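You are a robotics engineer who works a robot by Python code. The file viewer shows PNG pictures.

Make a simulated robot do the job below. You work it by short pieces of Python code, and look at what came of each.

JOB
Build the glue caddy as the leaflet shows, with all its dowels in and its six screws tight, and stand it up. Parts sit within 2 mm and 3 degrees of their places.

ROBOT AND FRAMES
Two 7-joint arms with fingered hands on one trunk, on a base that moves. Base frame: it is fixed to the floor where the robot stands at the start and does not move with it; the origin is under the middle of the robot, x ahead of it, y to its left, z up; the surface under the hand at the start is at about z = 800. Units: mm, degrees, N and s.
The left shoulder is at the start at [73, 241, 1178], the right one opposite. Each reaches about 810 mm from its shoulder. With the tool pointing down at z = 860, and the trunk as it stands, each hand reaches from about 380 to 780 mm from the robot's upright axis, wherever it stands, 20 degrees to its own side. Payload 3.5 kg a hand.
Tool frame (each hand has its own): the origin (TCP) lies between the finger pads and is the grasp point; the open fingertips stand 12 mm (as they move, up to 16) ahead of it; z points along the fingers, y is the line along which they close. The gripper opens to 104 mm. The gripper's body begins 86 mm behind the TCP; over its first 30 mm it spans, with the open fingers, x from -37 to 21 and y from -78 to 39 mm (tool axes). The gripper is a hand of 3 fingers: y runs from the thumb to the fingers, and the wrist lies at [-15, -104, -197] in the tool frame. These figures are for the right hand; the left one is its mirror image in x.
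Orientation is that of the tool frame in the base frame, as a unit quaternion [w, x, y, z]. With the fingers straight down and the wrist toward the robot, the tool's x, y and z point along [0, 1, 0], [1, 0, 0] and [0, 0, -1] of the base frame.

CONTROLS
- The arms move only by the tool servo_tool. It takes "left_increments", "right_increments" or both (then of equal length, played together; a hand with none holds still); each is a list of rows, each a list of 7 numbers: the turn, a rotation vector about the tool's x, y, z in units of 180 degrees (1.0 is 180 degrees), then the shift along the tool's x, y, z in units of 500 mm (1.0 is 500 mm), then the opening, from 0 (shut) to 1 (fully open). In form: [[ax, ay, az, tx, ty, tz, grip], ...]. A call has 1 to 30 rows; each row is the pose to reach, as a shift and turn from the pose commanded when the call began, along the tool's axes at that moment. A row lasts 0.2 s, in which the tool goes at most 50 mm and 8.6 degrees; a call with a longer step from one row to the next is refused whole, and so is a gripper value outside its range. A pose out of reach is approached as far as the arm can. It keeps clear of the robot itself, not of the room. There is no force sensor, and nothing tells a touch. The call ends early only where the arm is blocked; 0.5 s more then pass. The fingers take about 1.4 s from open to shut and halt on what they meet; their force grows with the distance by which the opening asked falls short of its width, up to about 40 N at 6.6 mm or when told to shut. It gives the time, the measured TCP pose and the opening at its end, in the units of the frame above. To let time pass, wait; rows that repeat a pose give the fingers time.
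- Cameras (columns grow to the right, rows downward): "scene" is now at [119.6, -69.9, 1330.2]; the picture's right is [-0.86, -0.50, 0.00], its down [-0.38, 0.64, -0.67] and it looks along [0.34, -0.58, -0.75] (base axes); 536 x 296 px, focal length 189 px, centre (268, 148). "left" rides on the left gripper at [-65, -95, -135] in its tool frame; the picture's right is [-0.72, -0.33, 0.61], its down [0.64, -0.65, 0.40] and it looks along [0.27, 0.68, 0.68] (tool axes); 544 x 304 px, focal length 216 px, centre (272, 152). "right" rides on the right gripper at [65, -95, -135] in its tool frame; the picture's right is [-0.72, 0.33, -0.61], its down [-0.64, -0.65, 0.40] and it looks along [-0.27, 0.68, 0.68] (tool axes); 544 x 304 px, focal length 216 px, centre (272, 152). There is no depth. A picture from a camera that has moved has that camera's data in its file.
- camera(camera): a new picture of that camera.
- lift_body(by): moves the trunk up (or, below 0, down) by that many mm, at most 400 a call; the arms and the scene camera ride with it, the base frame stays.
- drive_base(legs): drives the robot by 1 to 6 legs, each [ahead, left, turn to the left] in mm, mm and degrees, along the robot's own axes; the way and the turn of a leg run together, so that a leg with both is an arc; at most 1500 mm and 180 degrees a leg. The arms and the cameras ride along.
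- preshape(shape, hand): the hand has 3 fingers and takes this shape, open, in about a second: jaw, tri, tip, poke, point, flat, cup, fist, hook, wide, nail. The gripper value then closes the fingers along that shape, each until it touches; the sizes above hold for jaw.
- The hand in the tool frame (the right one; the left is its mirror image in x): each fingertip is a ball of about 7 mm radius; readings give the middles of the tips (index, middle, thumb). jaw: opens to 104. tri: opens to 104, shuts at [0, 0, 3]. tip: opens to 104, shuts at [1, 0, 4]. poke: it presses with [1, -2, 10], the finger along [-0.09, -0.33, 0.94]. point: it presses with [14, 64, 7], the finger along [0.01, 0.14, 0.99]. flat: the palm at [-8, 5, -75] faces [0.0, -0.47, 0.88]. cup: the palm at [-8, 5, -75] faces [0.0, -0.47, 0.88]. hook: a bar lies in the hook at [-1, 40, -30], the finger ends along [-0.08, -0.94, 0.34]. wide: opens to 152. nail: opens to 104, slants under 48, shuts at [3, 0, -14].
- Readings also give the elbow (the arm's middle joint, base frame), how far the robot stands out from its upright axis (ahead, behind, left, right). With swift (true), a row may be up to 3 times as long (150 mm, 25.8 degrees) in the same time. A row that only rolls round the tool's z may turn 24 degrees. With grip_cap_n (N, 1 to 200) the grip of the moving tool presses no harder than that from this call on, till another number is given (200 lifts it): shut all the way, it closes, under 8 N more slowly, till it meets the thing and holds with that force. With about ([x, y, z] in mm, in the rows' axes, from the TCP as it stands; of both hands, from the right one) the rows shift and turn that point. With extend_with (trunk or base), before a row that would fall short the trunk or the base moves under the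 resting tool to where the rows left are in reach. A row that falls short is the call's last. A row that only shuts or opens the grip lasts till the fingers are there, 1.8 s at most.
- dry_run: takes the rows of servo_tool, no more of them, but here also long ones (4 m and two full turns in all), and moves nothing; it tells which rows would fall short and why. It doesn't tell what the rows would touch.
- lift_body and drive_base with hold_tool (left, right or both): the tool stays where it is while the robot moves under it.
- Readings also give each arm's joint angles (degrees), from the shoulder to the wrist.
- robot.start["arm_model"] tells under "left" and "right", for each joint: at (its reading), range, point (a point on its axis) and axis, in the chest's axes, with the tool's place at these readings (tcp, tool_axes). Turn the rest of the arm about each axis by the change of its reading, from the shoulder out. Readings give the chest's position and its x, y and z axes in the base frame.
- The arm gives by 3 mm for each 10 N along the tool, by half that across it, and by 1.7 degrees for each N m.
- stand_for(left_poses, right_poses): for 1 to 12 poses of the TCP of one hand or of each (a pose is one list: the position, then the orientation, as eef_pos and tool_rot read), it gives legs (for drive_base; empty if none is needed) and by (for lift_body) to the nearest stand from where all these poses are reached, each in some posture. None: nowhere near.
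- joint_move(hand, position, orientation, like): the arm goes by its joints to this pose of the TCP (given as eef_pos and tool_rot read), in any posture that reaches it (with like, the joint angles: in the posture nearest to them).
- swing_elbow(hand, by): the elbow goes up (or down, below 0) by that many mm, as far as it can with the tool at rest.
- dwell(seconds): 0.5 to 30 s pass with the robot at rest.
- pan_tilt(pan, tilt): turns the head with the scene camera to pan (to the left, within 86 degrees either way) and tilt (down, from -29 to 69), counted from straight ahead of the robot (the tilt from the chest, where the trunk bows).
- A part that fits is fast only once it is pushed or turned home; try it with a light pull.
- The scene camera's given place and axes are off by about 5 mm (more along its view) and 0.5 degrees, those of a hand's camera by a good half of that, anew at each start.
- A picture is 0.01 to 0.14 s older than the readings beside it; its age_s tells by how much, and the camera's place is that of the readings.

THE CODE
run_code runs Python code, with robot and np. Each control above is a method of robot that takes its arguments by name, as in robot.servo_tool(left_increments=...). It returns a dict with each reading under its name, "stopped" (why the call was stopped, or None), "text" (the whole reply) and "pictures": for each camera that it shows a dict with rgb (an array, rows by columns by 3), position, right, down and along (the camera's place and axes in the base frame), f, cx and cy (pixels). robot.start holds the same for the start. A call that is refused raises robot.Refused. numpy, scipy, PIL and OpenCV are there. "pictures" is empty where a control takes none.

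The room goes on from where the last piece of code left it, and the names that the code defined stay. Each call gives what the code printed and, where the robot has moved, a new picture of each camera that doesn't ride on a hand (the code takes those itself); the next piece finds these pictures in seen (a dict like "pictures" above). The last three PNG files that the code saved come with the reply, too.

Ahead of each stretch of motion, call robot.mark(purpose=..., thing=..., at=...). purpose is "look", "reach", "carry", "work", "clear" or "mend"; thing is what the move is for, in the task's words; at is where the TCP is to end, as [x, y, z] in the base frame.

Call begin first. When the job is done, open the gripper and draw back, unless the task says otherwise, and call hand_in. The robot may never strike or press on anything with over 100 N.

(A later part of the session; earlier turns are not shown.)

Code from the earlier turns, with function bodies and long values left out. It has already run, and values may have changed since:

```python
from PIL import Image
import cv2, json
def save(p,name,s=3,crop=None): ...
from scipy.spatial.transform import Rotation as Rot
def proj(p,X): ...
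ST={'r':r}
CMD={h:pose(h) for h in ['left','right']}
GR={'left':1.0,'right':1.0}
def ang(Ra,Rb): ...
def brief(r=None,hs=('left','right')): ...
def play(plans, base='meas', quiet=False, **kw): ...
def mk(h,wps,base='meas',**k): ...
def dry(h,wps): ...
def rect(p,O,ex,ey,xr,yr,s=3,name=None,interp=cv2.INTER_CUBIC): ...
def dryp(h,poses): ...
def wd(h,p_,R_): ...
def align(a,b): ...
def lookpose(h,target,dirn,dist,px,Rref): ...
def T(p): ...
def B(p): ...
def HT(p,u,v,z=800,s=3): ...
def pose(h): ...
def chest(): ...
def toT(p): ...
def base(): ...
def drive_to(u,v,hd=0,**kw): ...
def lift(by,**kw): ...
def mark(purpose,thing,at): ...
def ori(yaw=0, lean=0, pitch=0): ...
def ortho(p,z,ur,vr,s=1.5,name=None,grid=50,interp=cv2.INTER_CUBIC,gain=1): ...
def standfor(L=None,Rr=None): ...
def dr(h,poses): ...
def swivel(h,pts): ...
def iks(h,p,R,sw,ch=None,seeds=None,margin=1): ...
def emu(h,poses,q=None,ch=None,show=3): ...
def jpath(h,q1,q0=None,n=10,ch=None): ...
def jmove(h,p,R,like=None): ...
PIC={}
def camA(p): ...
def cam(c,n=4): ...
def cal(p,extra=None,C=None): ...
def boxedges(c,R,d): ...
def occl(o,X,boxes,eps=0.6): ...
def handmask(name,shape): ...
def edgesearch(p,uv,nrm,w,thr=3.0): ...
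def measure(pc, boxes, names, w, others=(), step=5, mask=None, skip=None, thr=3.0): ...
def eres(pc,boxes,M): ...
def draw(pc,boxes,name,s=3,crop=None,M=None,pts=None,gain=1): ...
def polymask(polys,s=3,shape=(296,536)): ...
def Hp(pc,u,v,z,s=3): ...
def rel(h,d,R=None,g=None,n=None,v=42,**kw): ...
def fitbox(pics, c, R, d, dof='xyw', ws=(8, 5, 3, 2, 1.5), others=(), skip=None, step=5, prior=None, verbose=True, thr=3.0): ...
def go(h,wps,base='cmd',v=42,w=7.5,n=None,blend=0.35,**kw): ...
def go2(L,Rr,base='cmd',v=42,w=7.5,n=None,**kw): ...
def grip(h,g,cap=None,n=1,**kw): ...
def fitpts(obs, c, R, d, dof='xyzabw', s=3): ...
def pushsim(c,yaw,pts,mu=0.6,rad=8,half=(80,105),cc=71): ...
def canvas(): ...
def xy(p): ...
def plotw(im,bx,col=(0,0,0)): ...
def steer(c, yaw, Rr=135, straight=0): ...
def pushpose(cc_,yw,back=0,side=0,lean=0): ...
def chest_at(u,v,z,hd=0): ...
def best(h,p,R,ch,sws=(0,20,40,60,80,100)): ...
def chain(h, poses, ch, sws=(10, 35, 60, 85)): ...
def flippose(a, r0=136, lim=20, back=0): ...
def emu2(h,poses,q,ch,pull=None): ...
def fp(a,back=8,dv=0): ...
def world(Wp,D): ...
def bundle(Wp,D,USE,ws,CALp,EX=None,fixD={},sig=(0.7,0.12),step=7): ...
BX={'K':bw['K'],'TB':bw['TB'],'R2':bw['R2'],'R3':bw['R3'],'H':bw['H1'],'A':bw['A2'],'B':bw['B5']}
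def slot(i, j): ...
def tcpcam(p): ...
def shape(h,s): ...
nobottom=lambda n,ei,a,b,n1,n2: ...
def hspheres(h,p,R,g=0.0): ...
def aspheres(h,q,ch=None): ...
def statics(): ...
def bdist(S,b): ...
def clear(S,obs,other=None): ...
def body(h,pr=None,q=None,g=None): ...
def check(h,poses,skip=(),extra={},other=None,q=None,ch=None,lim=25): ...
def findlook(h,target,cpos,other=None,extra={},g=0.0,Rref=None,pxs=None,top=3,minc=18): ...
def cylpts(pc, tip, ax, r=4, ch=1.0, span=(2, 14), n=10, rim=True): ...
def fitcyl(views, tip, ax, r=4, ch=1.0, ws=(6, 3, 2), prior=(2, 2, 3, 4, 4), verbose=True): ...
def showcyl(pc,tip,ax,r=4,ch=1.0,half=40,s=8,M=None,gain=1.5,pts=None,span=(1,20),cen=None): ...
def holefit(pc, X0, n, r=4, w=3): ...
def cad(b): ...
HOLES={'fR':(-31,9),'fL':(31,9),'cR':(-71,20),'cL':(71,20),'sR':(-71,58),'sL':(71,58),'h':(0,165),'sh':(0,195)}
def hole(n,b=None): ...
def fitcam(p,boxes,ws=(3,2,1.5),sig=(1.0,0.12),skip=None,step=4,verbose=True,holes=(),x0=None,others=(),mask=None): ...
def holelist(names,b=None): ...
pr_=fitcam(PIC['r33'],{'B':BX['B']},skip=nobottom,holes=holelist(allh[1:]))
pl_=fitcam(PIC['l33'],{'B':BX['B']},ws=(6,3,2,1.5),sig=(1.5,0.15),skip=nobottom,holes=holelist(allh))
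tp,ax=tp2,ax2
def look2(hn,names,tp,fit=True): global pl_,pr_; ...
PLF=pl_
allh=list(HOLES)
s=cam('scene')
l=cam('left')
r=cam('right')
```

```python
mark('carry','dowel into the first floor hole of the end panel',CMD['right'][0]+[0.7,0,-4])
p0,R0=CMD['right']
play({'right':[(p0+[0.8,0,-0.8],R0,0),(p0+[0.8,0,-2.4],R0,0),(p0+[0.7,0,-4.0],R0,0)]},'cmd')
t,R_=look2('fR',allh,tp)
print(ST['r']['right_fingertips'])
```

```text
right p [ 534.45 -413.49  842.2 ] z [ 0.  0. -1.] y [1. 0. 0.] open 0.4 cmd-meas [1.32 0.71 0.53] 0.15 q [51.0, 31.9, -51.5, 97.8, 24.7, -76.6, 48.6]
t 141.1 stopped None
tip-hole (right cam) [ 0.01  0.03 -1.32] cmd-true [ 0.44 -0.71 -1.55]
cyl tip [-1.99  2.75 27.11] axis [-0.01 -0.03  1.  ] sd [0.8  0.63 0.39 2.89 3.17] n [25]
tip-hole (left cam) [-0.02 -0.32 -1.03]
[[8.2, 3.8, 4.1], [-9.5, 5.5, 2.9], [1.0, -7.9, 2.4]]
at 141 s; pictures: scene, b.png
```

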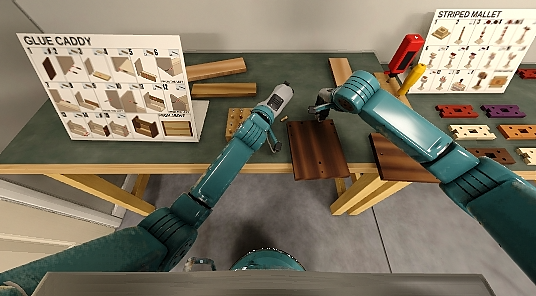

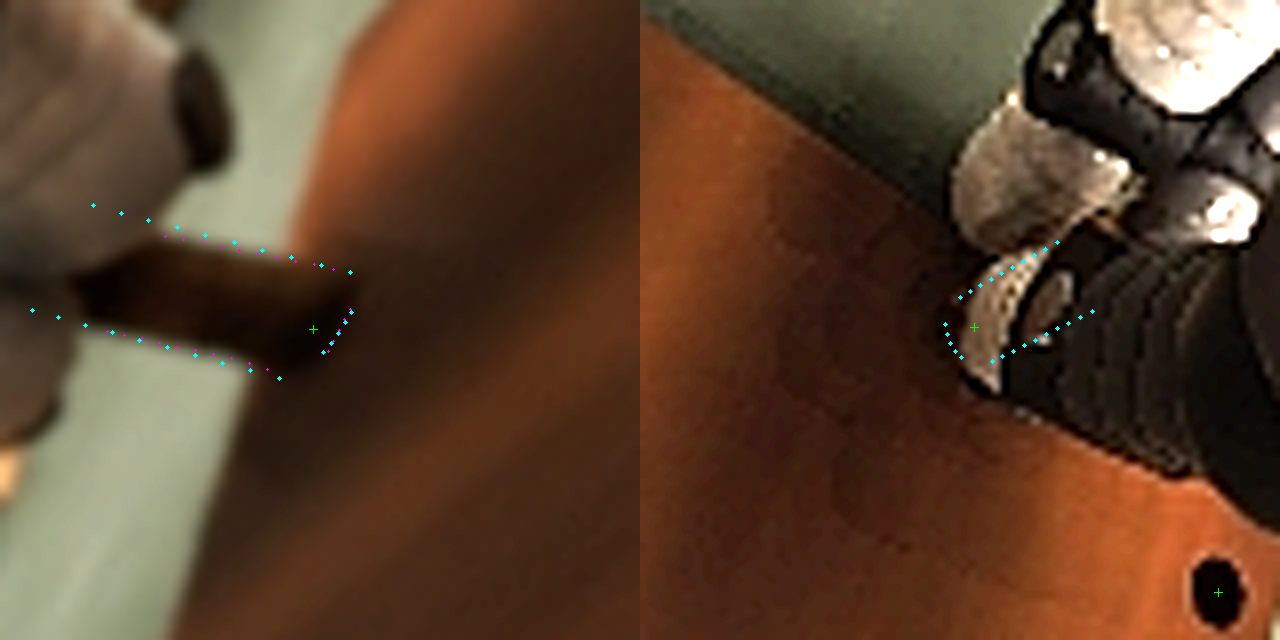

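```python
mark('work','press the dowel into the first floor hole',CMD['right'][0]+[0,0,-9])
rel('right',[0,0,-9],n=4)
t,R_=look2('fR',allh,tp,fit=False)
print(ST['r']['right_fingertips'])
```

```text
right p [ 535.42 -412.68  835.7 ] z [ 0.01  0.   -1.  ] y [ 1.   -0.    0.01] open 0.8 cmd-meas [ 0.35 -0.1  -1.97] 0.32 q [50.3, 31.7, -51.7, 97.1, 24.0, -75.6, 48.7]
t 142.3 stopped None
tip-hole (right cam) [-0.1  -1.65 -7.53] cmd-true [ 0.63  0.93 -4.33]
[[8.5, 3.4, 3.2], [-9.2, 4.1, 2.8], [0.8, -7.3, 1.9]]
at 142 s; pictures: scene, b.png
```

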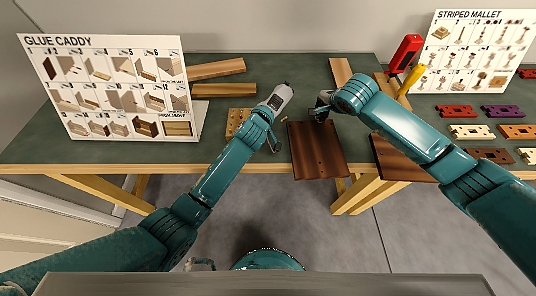

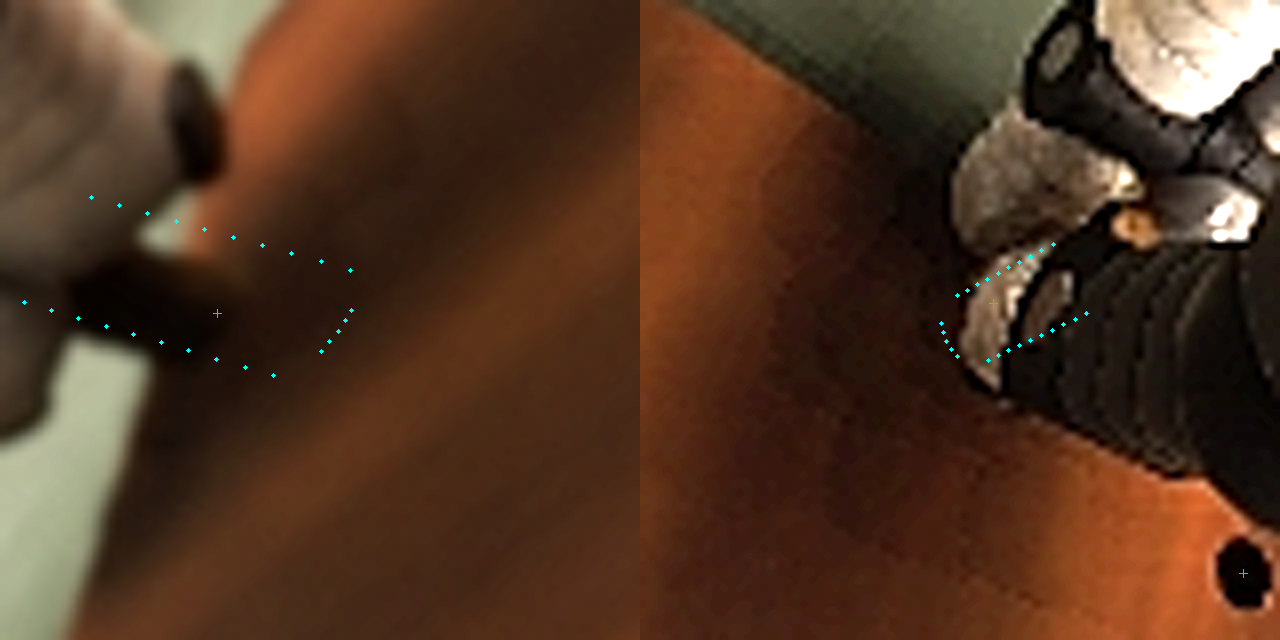

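```python
h0=hole('fR'); print(h0, 'tcp',t)
pts=[h0+[0,0,z] for z in (0,10,15,20,25,30)]
uv=proj(pr_,h0+[0,0,20]).astype(int)
a=draw(pr_,{},None,12,(uv[0]-25,uv[1]-25,uv[0]+25,uv[1]+25),pts=pts,gain=2.5)
uv=proj(pl_,h0+[0,0,15]).astype(int); y0=max(uv[1]-25,0)
b=draw(pl_,{},None,12,(uv[0]-25,y0,uv[0]+25,y0+50),pts=pts,gain=2.5)
Image.fromarray(np.hstack([a,b])).save('a.png')
```

```text
[ 538.12 -413.64  818.2 ] tcp [ 535.13 -413.71  838.06]
at 142 s; pictures: a.png
```

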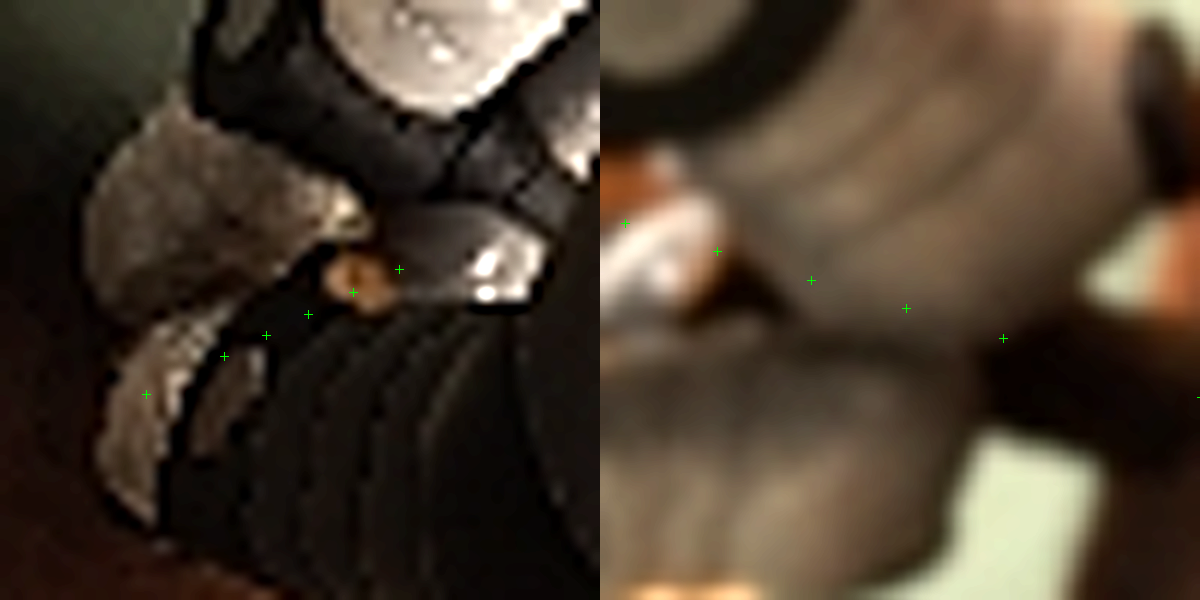

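```python
p0,R0=CMD['right']
play({'right':[(p0,R0,0),(p0+[0,0.3,-2],R0,0),(p0+[0,0.7,-5],R0,0),(p0+[0,1.0,-8],R0,0)]},'cmd',grip_cap_n=30)
t,R_=look2('fR',allh,tp,fit=False)
print(ST['r']['right_fingertips'],t)
def dview(hn,zs=(0,10,15,20,25,30),name='a.png'):
    h0=hole(hn); pts=[h0+[0,0,z] for z in zs]; ims=[]
    for p in (pr_,pl_):
        uv=proj(p,h0+[0,0,14]).astype(int); x0=int(np.clip(uv[0]-30,0,544-60)); y0=int(np.clip(uv[1]-30,0,304-60))
        ims.append(draw(p,{},None,10,(x0,y0,x0+60,y0+60),pts=pts,gain=2.5))
    Image.fromarray(np.hstack(ims)).save(name)
dview('fR',name='b.png')
```

```text
right p [ 535.77 -413.29  831.8 ] z [ 0.01  0.   -1.  ] y [1.   0.   0.01] open 0.2 cmd-meas [-0.    1.51 -6.07] 0.42 q [49.7, 31.4, -51.9, 96.5, 23.2, -74.6, 49.0]
t 143.5 stopped None
tip-hole (right cam) [ -2.78  -0.57 -14.25] cmd-true [ 3.31  0.78 -5.61]
[[8.3, -1.4, 2.3], [-8.3, -2.2, -0.5], [0.7, 1.9, -0.2]] [ 532.46 -412.56  831.34]
at 144 s; pictures: scene, b.png
```

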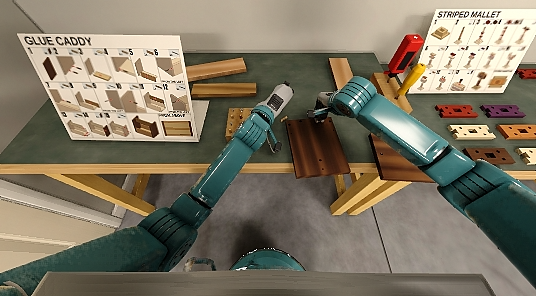

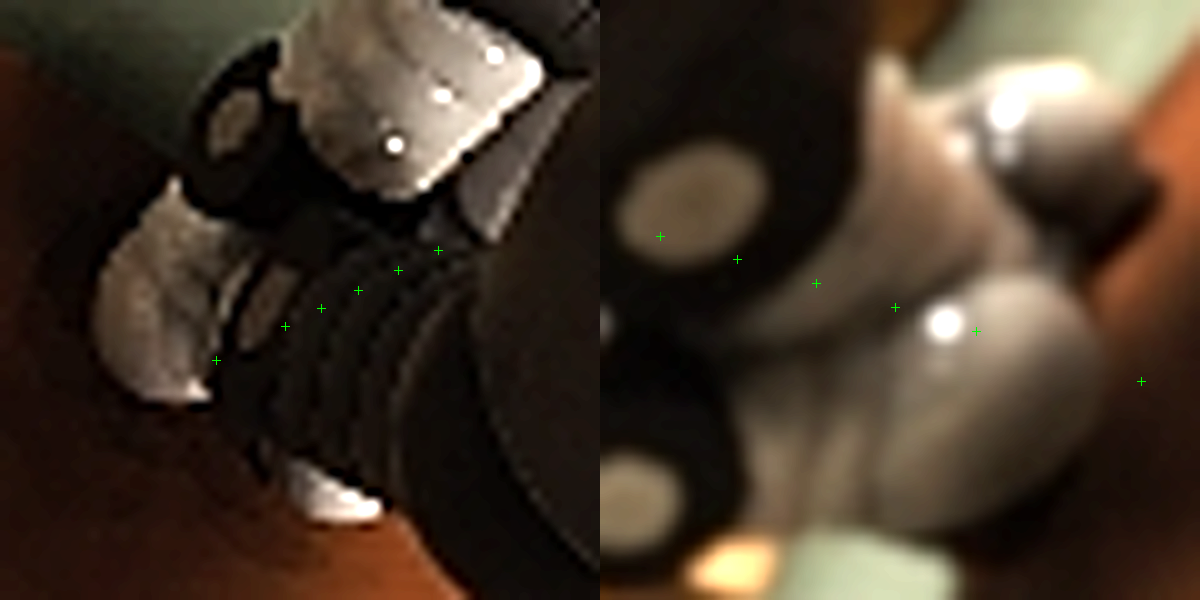

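```python
l=cam('left'); r=cam('right'); PIC['l34']=l; PIC['r34']=r
rc=cal(r)
a=draw(pl_,{'B':BX['B']},None,2,pts=[hole(n) for n in HOLES],gain=1.8); b=draw(rc,{'B':BX['B']},None,2,pts=[hole(n) for n in HOLES],gain=1.8)
Image.fromarray(np.vstack([a,b])).save('a.png')
bb,_=fitbox([pl_],*BX['B'],dof='xyw',ws=(6,4,3,2),skip=nobottom)
```

```text
fit [ 447.15 -390.95  809.2 ] turn [  0.     0.   -83.82] dx [ 6.94 -0.3   2.04] sd [0.22 0.2  0.19] n [71] med [0.12]
at 144 s; pictures: a.png
```

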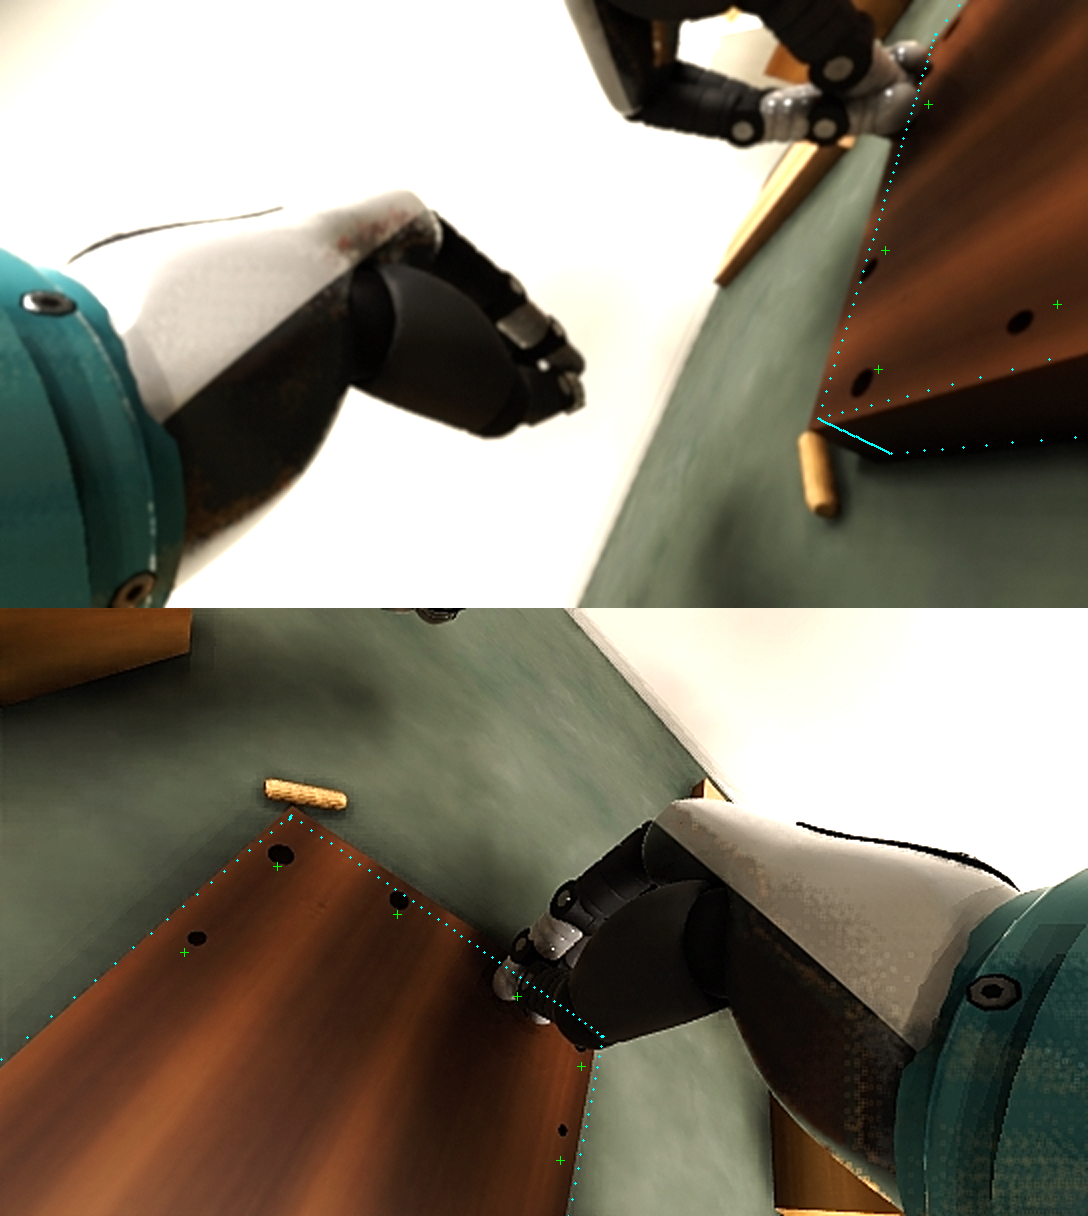

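```python
BX['B']=bb
print(hole('fR'),pose('right')[0])
s=cam('scene',8); sc=cal(s); h0=hole('fR')
uv=proj(sc,h0).astype(int)
a=draw(sc,{},None,10,(uv[0]-30,uv[1]-36,uv[0]+30,uv[1]+24),pts=[h0,h0+[0,0,25]],gain=1.6)
uv=proj(pl_,h0+[0,0,14]).astype(int); y0=max(uv[1]-30,0)
b=draw(pl_,{},None,10,(uv[0]-30,y0,uv[0]+30,y0+60),pts=[h0+[0,0,z] for z in (0,10,20,25)],gain=2)
Image.fromarray(np.hstack([a,b])).save('a.png')
save(s,'b.png',2)
```

```text
[ 545.82 -410.44  818.2 ] [ 535.77 -413.29  831.8 ]
at 144 s; pictures: a.png, b.png
```

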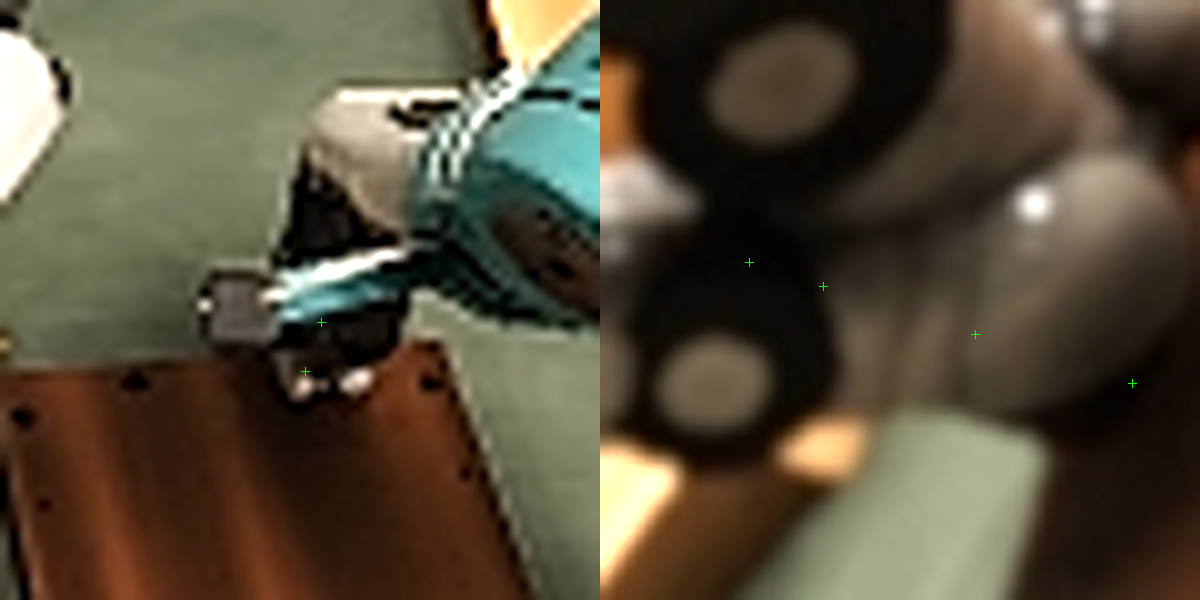

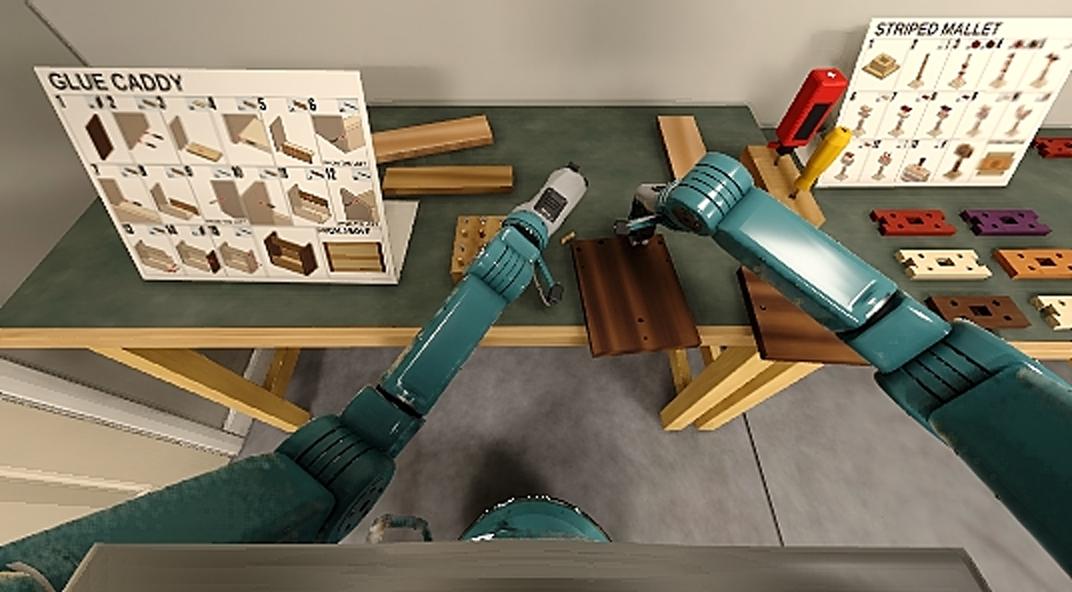

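```python
p0,R0=CMD['right']
mark('mend','free the fingers from the dowel in the floor hole',p0+[-2,0,34])
go('right',[(p0+[-1,0,10],R0,0),(p0+[-2,0,34],R0,0)],v=7,grip_cap_n=2)
print(ST['r']['right_fingertips'])
def both(name='a.png',gain=1.6,bx=None,pts=None):
    global pr_,pl_
    l=cam('left'); pl_=dict(PLF); pl_['rgb']=l['rgb']; pr_=cal(cam('right'))
    bx={'B':BX['B']} if bx is None else bx; pts=[hole(n) for n in HOLES] if pts is None else pts
    Image.fromarray(np.vstack([draw(pl_,bx,None,2,pts=pts,gain=gain),draw(pr_,bx,None,2,pts=pts,gain=gain)])).save(name)
both()
```

```text
right p [ 532.28 -412.09  859.4 ] z [ 0.  0. -1.] y [1. 0. 0.] open 0.2 cmd-meas [1.49 0.31 0.33] 0.15 q [52.6, 32.6, -51.6, 100.0, 26.1, -79.0, 49.3]
t 145.0 stopped None
[[8.8, 1.7, 4.2], [-8.9, -0.4, 1.8], [0.7, -1.4, 2.4]]
at 146 s; pictures: scene, a.png
```

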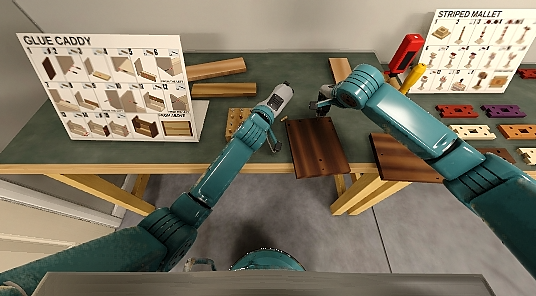

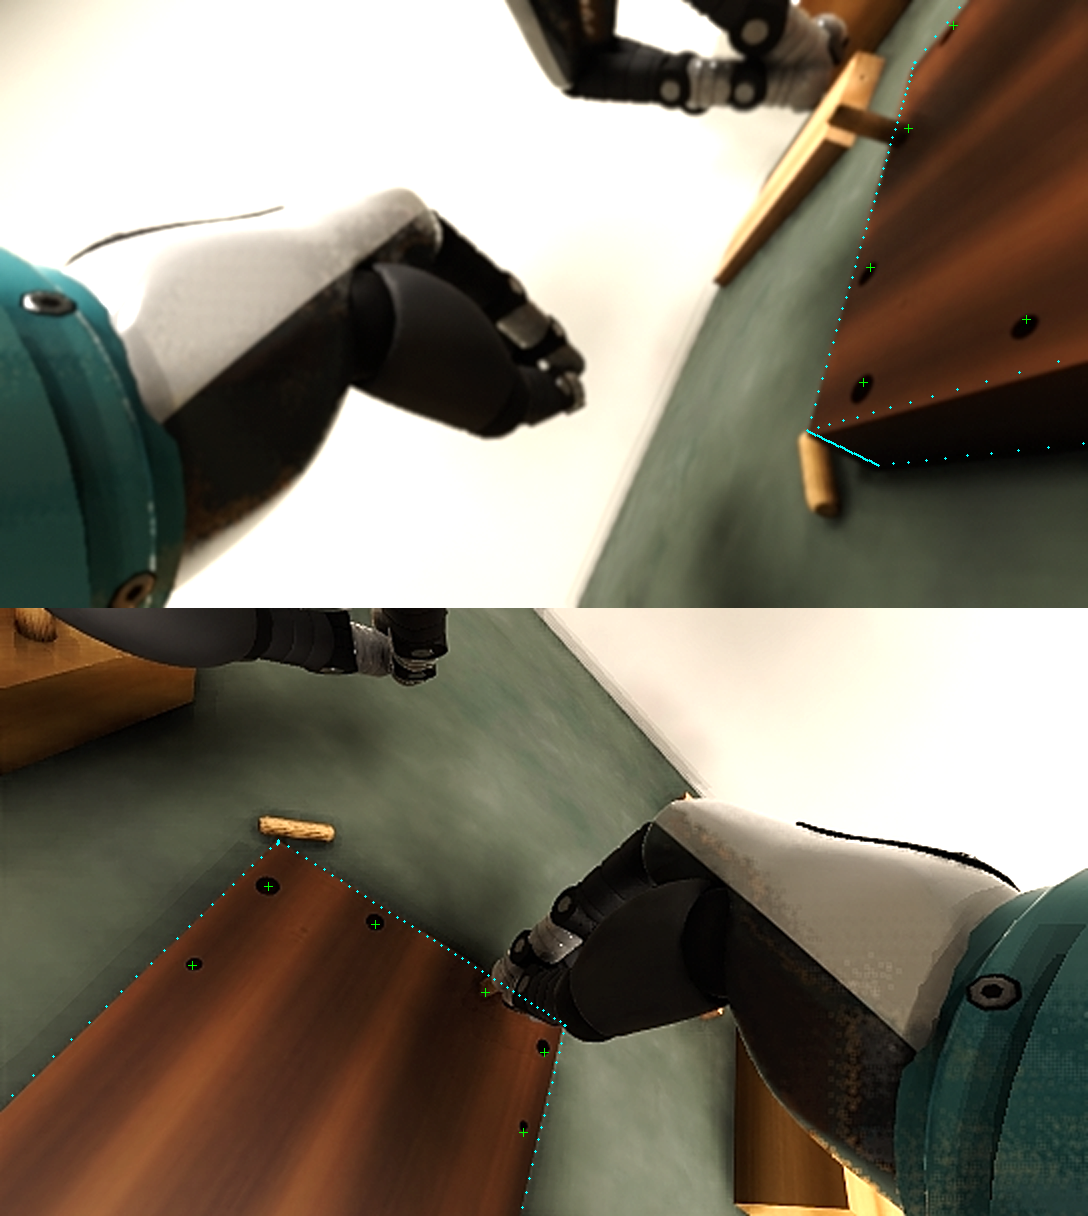

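```python
def refitB(pics,names,verbose=True):
    # refit panel 1 (x,y,yaw) from its edges and open holes
    b,_=fitbox(pics,*BX['B'],dof='xyw',ws=(5,3,2),skip=nobottom,verbose=verbose); BX['B']=b
    for p in pics:
        out=[]
        for n in names:
            uv=proj(p,hole(n))
            if 8<uv[0]<536 and 8<uv[1]<296:
                Y,rr,nn=holefit(p,hole(n),np.array([0,0,1.]),2.05 if n[0]=='s' else 3.8); out.append((n,(Y-hole(n))[:2].round(1).tolist(),round(rr,1),nn))
        if verbose: print(p['name'],out)
old=BX['B']
refitB([pr_],['fL','cL','sL','cR','sR']); br=BX['B']; BX['B']=old
refitB([pl_],['fL','cL','sL']); bl=BX['B']
h0=hole('fR'); print(h0)
top=h0+[0,0,19]
(tq,aq),M=fitcyl([(pl_,(np.zeros(3),np.eye(3)),(2,12),True)],top,np.array([0,0,1.]),prior=(1,1,5,4,4),ws=(6,3,2))
Image.fromarray(showcyl(pl_,tq,aq,M=M[0],gain=2,pts=[h0+[0,0,z] for z in (0,5,10,15,20,25)])).save('a.png')
```

```text
fit [ 448.2 -391.6  809.2] turn [  0.     0.   -83.13] dx [ 1.05 -0.66  0.69] sd [0.22 0.11 0.15] n [63] med [0.09]
right [('fL', [0.1, 0.4], np.float64(3.8), 24), ('cL', [0.2, 0.0], np.float64(3.8), 24), ('sL', [0.5, 0.1], np.float64(2.0), 24), ('cR', [0.1, 1.0], np.float64(3.7), 24), ('sR', [0.4, 0.9], np.float64(2.0), 24)]
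fit [ 447.53 -390.16  809.2 ] turn [  0.     0.   -83.13] dx [0.38 0.79 0.69] sd [0.2  0.18 0.17] n [76] med [0.09]
left [('fL', [0.4, 0.3], np.float64(3.5), 24), ('cL', [0.4, -0.0], np.float64(3.6), 24), ('sL', [0.7, -0.0], np.float64(2.0), 24)]
[ 546.43 -408.45  818.2 ]
cyl tip [ 546.85 -408.36  841.14] axis [-0.02 -0.01  1.  ] sd [0.71 0.75 0.33 3.22 3.08] n [25]
at 146 s; pictures: a.png
```

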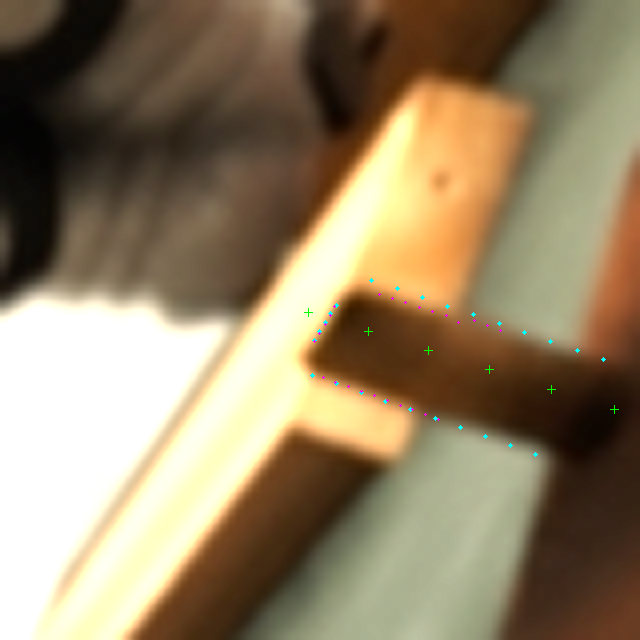

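```python
BX['B']=((br[0]+bl[0])/2+[0.2,0,0],br[1],br[2])
h0=hole('fR'); print(h0)
mark('reach','top of the first floor dowel',h0+[2.5,-1,44])
go('right',[(h0+[2.8,-1.4,44],ori(0),0)],v=20)
shape('right','poke')
both('a.png')
pr2=fitcam(cam('right'),{'B':BX['B']},skip=nobottom,holes=holelist(['fL','cL','sL','cR','sR'])); print(pr2['tcp'][0],CMD['right'][0])
```

```text
[ 546.96 -409.18  818.2 ]
right p [ 549.09 -410.28  862.6 ] z [-0.  0. -1.] y [ 1.  0. -0.] open 0.2 cmd-meas [ 0.67 -0.31 -0.4 ] 0.19 q [54.5, 30.7, -51.5, 95.8, 26.8, -78.0, 47.4]
t 146.3 stopped None
poke 0.2 [[1.3, 6.2, 4.9], [-9.0, -3.4, -45.9], [10.0, 2.0, -38.9]]
camfit right [ 0.08  0.3  -1.22 -0.04 -0.01  0.01] n 76 med 0.07 holes 3 [0.1 0.1 0.1]
[ 548.03 -410.93  862.36] [ 549.76 -410.58  862.2 ]
at 148 s; pictures: scene, a.png
```

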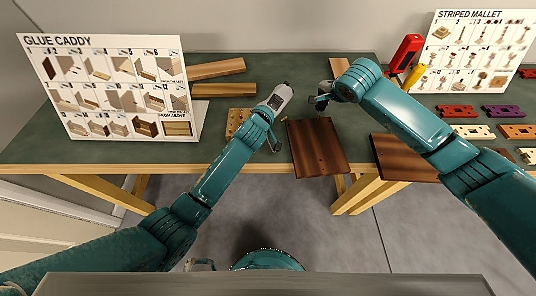

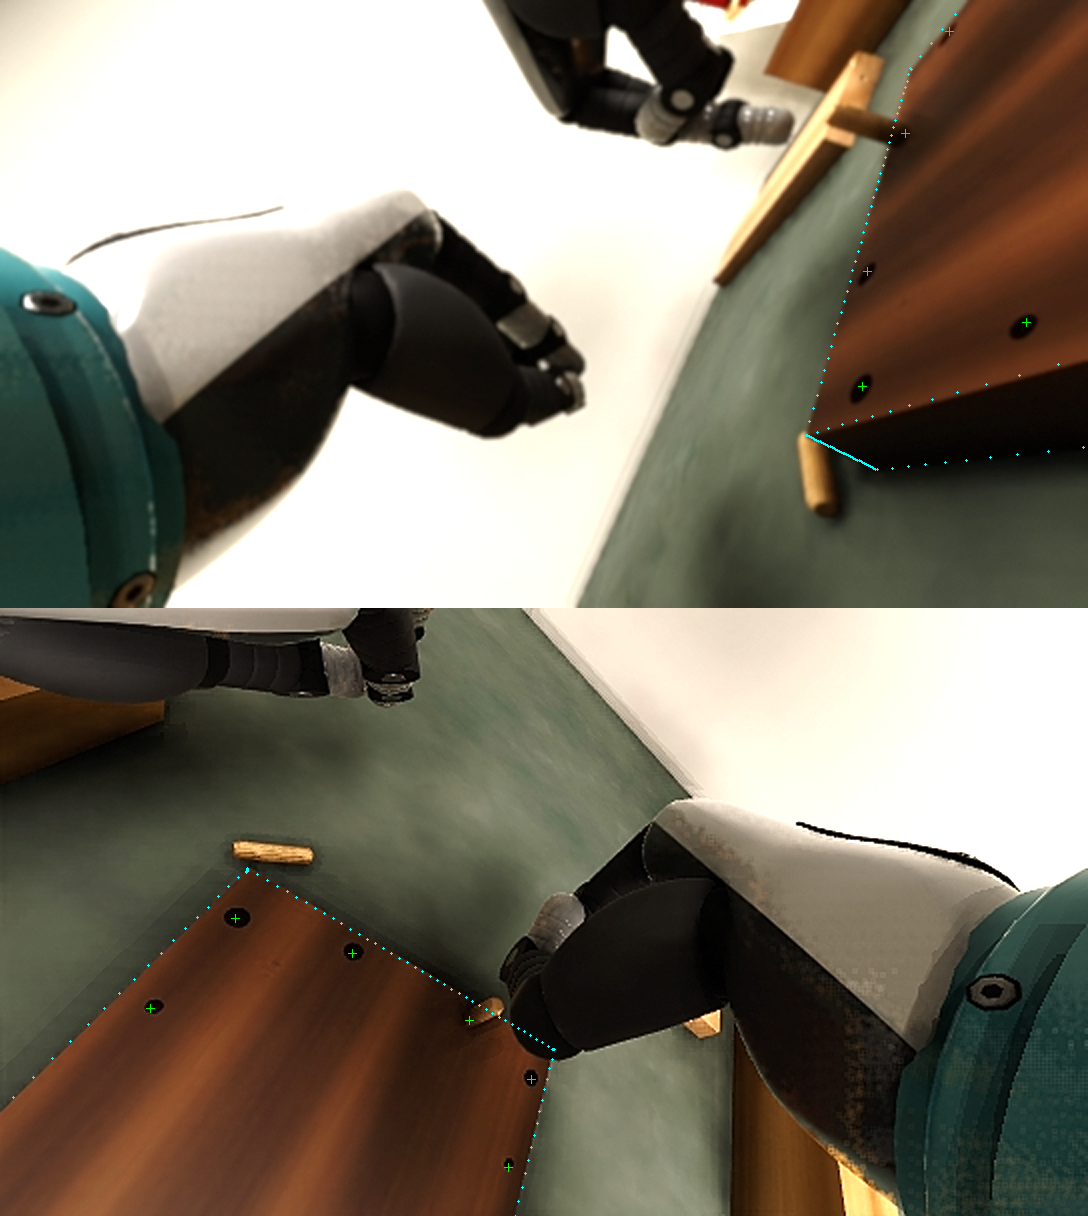

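```python
p0,R0=CMD['right']
GR['right']=0
play({'right':[(p0+[-1,0,-2],R0,0),(p0+[-2,0.3,-4],R0,0),(p0+[-2,0.3,-5],R0,0)]},'cmd',grip_cap_n=200)
print(ST['r']['right_fingertips'])
pr2=fitcam(cam('right'),{'B':BX['B']},skip=nobottom,holes=holelist(['fL','cL','sL','cR','sR'])); t,R_=pr2['tcp']; print(t,CMD['right'][0], 'tip',t+R_@ST['r']['right_fingertips'][0]-hole('fR'))
```

```text
right p [ 547.24 -409.94  856.6 ] z [-0.  0. -1.] y [ 1.  0. -0.] open 0.2 cmd-meas [ 0.53 -0.35  0.6 ] 0.19 q [53.8, 30.7, -51.6, 96.0, 26.2, -77.7, 47.8]
t 148.9 stopped None
[[1.8, -0.3, 3.2], [-9.1, -4.3, -46.8], [5.0, -2.9, -41.5]]
camfit right [ 1.45  1.32 -1.58 -0.03  0.04 -0.06] n 76 med 0.08 holes 3 [0.  0.  0.2]
[ 546.21 -410.02  858.16] [ 547.76 -410.28  857.2 ] tip [-1.06  0.97 36.76]
at 149 s; pictures: scene
```

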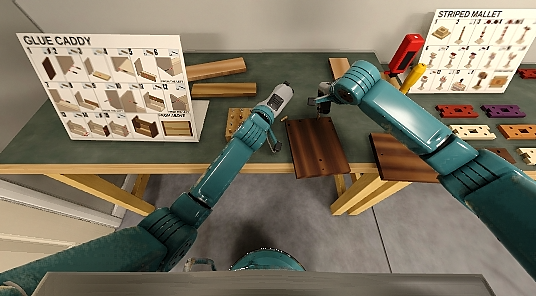

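```python
p0,R0=CMD['right']
mark('work','press the first floor dowel home',p0+[1,-0.3,-21])
go('right',[(p0+[1,-0.5,-6],R0,0),(p0+[1,-0.3,-21],R0,0)],v=4)
def tipstate(names=['fL','cL','sL','cR','sR'],hn='fR'):
    global pr_
    pr_=fitcam(cam('right'),{'B':BX['B']},skip=nobottom,holes=holelist(names),verbose=False); t,R_=pr_['tcp']; ft=ST['r']['right_fingertips']
    print('tips',ft,'cmd-true',CMD['right'][0]-t,'ball-hole',t+R_@ft[0]-hole(hn)); return t,R_
t,R_=tipstate()
l=cam('left'); pl_=dict(PLF); pl_['rgb']=l['rgb']; dview('fR')
```

```text
right p [ 551.71 -410.64  847.6 ] z [ 0.01  0.01 -1.  ] y [ 1.   -0.    0.01] open 0.2 cmd-meas [ -2.95   0.06 -11.4 ] 0.83 q [52.8, 30.3, -51.8, 94.1, 25.0, -75.0, 47.6]
t 150.8 stopped None
tips [[2.6, -2.8, 2.4], [-9.1, -4.3, -46.8], [5.8, -4.4, -40.5]] cmd-true [ -1.26   0.22 -10.74] ball-hole [ 0.3   0.99 26.31]
at 151 s; pictures: scene, a.png
```

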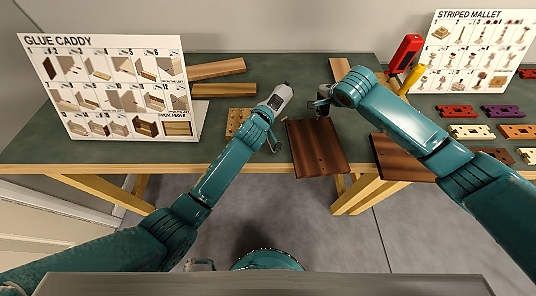

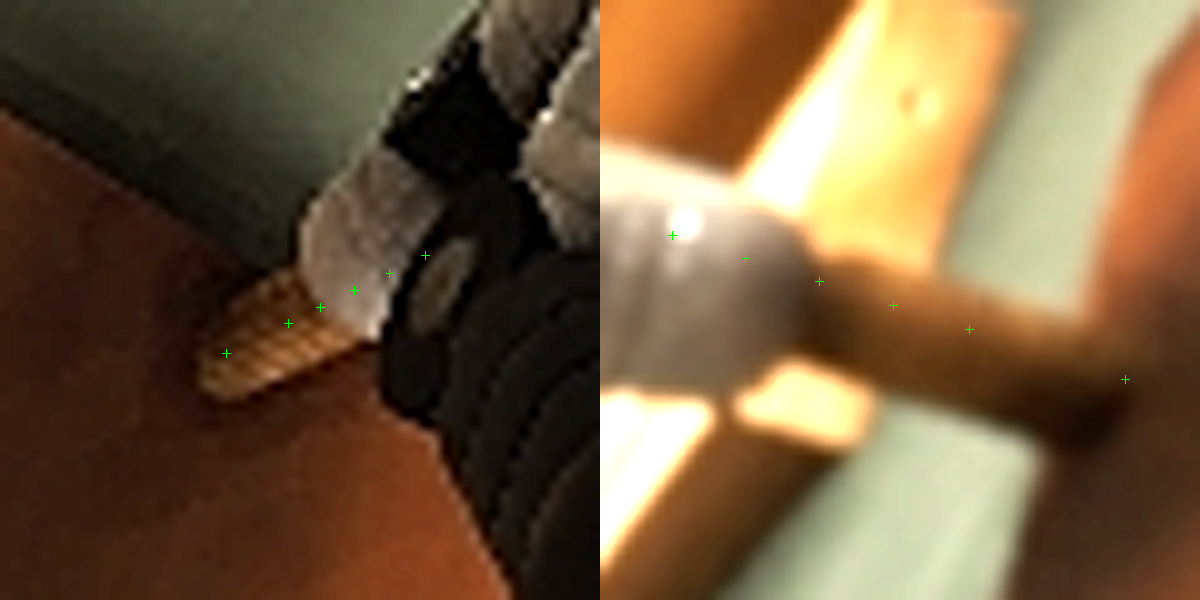

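```python
p0,R0=CMD['right']
go('right',[(p0+[-1.5,0,-5],R0,0)],v=2.5)
t,R_=tipstate()
l=cam('left'); pl_=dict(PLF); pl_['rgb']=l['rgb']; dview('fR')
```

```text
right p [ 548.53 -411.04  844.5 ] z [ 0.02  0.01 -1.  ] y [1.   0.   0.02] open 0.2 cmd-meas [ -1.27   0.45 -13.3 ] 0.99 q [52.4, 30.5, -51.8, 94.4, 24.6, -74.5, 47.8]
t 151.8 stopped None
tips [[1.7, -2.0, 3.4], [-9.1, -4.3, -46.8], [6.0, -3.4, -40.2]] cmd-true [ -1.36  -0.15 -14.32] ball-hole [-0.28  0.47 23.89]
at 152 s; pictures: scene, a.png
```

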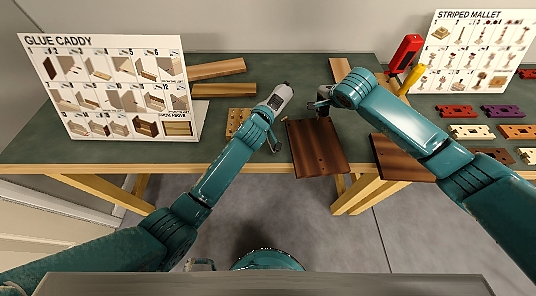

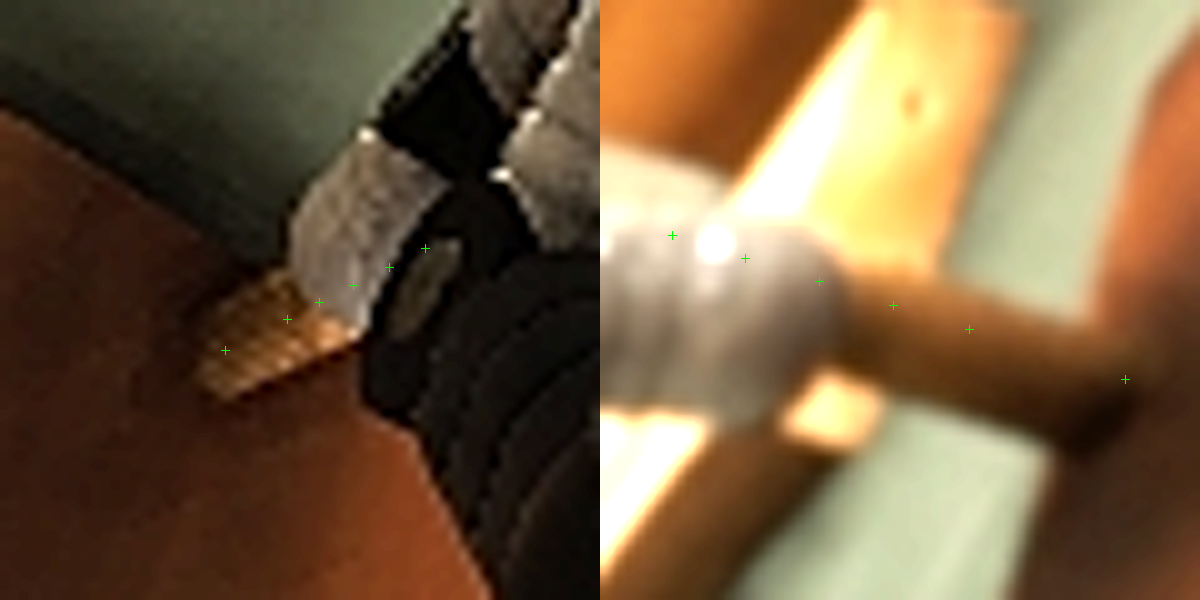

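```python
p0,R0=CMD['right']
go('right',[(p0+[-0.8,0,-4],R0,0)],v=2.5)
t,R_=tipstate()
l=cam('left'); pl_=dict(PLF); pl_['rgb']=l['rgb']; dview('fR')
```

```text
right p [ 549.44 -410.35  842.6 ] z [ 0.02  0.01 -1.  ] y [ 1.   -0.    0.02] open 0.2 cmd-meas [ -2.98  -0.23 -15.4 ] 1.18 q [52.1, 30.5, -51.8, 94.4, 24.4, -74.2, 47.9]
t 152.8 stopped None
tips [[1.7, -2.0, 3.4], [-9.1, -4.3, -46.8], [6.0, -3.4, -40.2]] cmd-true [ -1.65  -0.23 -16.4 ] ball-hole [-0.79  0.56 21.98]
at 153 s; pictures: scene, a.png
```

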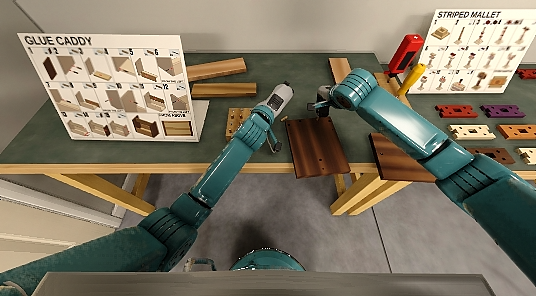

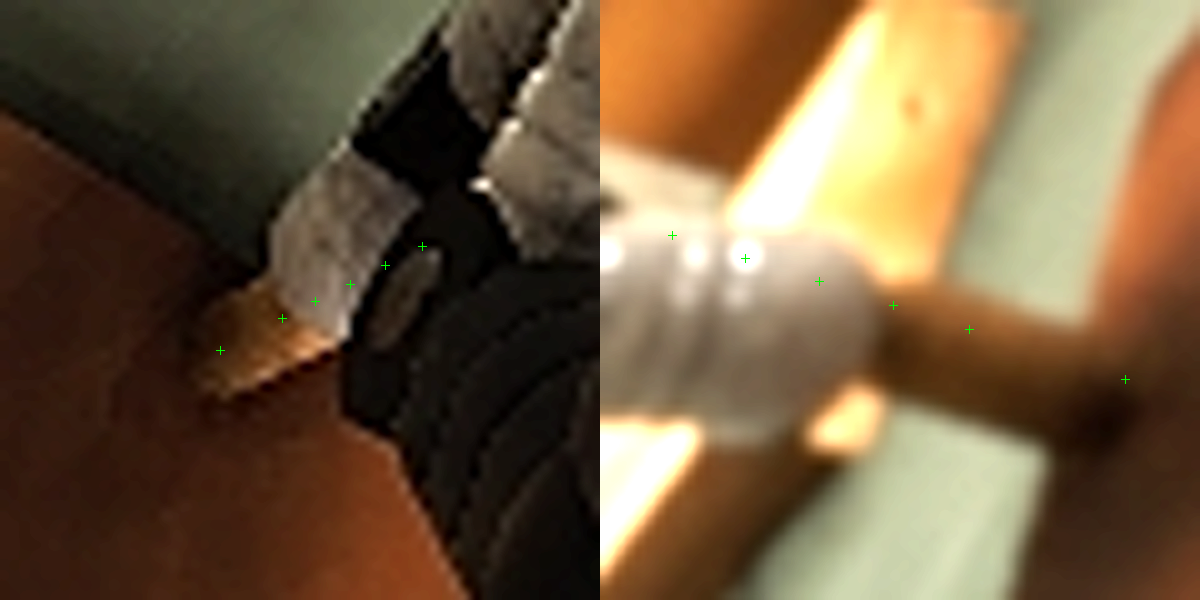

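```python
p0,R0=CMD['right']
go('right',[(p0+[-0.6,0,-3.5],R0,0)],v=2.5)
t,R_=tipstate()
l=cam('left'); pl_=dict(PLF); pl_['rgb']=l['rgb']; dview('fR')
```

```text
right p [ 549.95 -408.65  842.6 ] z [ 0.03  0.01 -1.  ] y [1.   0.   0.03] open 0.2 cmd-meas [ -4.09  -1.94 -18.9 ] 1.57 q [52.0, 30.4, -51.7, 94.2, 24.1, -73.9, 47.9]
t 153.7 stopped None
tips [[1.7, -2.0, 3.4], [-9.1, -4.3, -46.8], [6.0, -3.4, -40.2]] cmd-true [ -3.03  -0.42 -19.69] ball-hole [ 0.01  0.75 21.76]
at 154 s; pictures: scene, a.png
```

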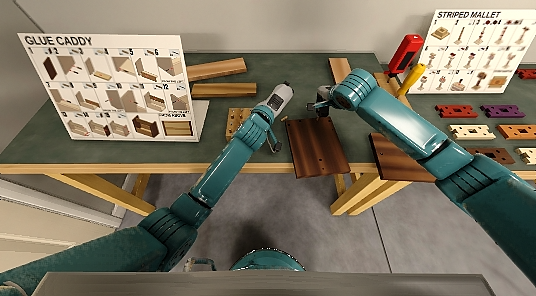

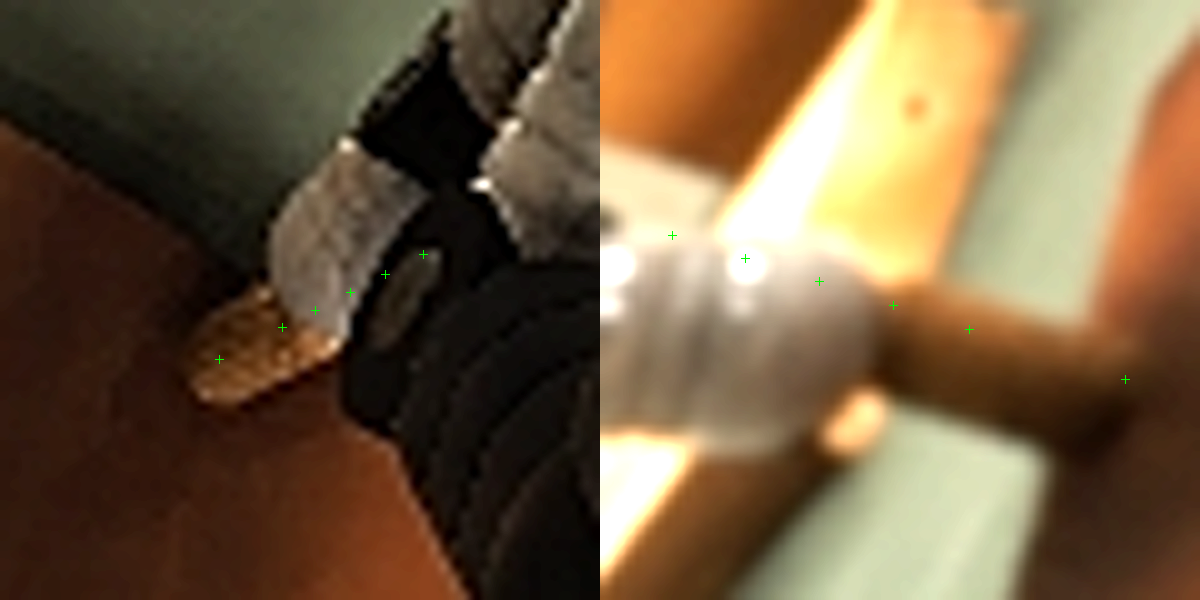

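```python
p0,R0=CMD['right']
mark('clear','first floor dowel',[549,-408,872])
go('right',[(p0+[3.5,0,19],R0,0),(np.array([550,-408,872.]),R0,0)],v=14)
r=cam('right'); PIC['r35']=r; rc=cal(r)
l=cam('left'); pl_=dict(PLF); pl_['rgb']=l['rgb']; PIC['l35']=pl_
old=BX['B']; refitB([rc],['fL','cL','sL','cR','sR']); br=BX['B']; BX['B']=old
refitB([pl_],['fL','cL','sL']); bl=BX['B']
BX['B']=((br[0]+bl[0])/2,br[1],br[2])
D0=np.array([562,-294,804.2])
ims=[]
for p in (rc,pl_):
    uv=proj(p,D0).astype(int); print(uv-40)
    ims.append(draw(p,{'B':BX['B']},None,8,(uv[0]-40,uv[1]-40,uv[0]+40,uv[1]+40),gain=1.5))
Image.fromarray(np.hstack(ims)).save('a.png')
h0=hole('fR'); (tq,aq),M=fitcyl([(pl_,(np.zeros(3),np.eye(3)),(2,10),True)],h0+[0,0,15],np.array([0,0,1.]),prior=(1,1,5,4,4),ws=(4,3,2)); print(tq-h0)
```

```text
right p [ 550.81 -407.55  872.4 ] z [ 0.  0. -1.] y [1. 0. 0.] open 0.2 cmd-meas [-0.81 -0.45 -0.4 ] 0.15 q [54.9, 30.1, -50.4, 96.6, 26.9, -79.9, 47.0]
t 155.1 stopped None
fit [ 448.57 -389.05  809.2 ] turn [  0.     0.   -83.11] dx [0.51 1.83 0.02] sd [0.21 0.14 0.17] n [59] med [0.05]
right [('fL', [0.0, 0.0], np.float64(3.8), 24), ('cL', [0.0, -0.0], np.float64(3.9), 24), ('sL', [0.0, -0.0], np.float64(2.1), 24), ('cR', [0.0, 0.1], np.float64(3.7), 24), ('sR', [-0.1, 0.2], np.float64(2.0), 24)]
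fit [ 446.62 -389.97  809.2 ] turn [  0.     0.   -83.11] dx [-1.44  0.91  0.03] sd [0.2  0.18 0.17] n [77] med [0.11]
left [('fL', [0.4, 0.6], np.float64(3.5), 24), ('cL', [0.5, 0.1], np.float64(3.6), 24), ('sL', [1.1, 0.1], np.float64(2.0), 24)]
[96 89]
[367 197]
cyl tip [ 546.79 -407.86  835.54] axis [-0.03 -0.01  1.  ] sd [0.71 0.75 0.43 3.47 3.27] n [22]
[ 0.28 -0.09 17.34]
at 155 s; pictures: scene, a.png
```

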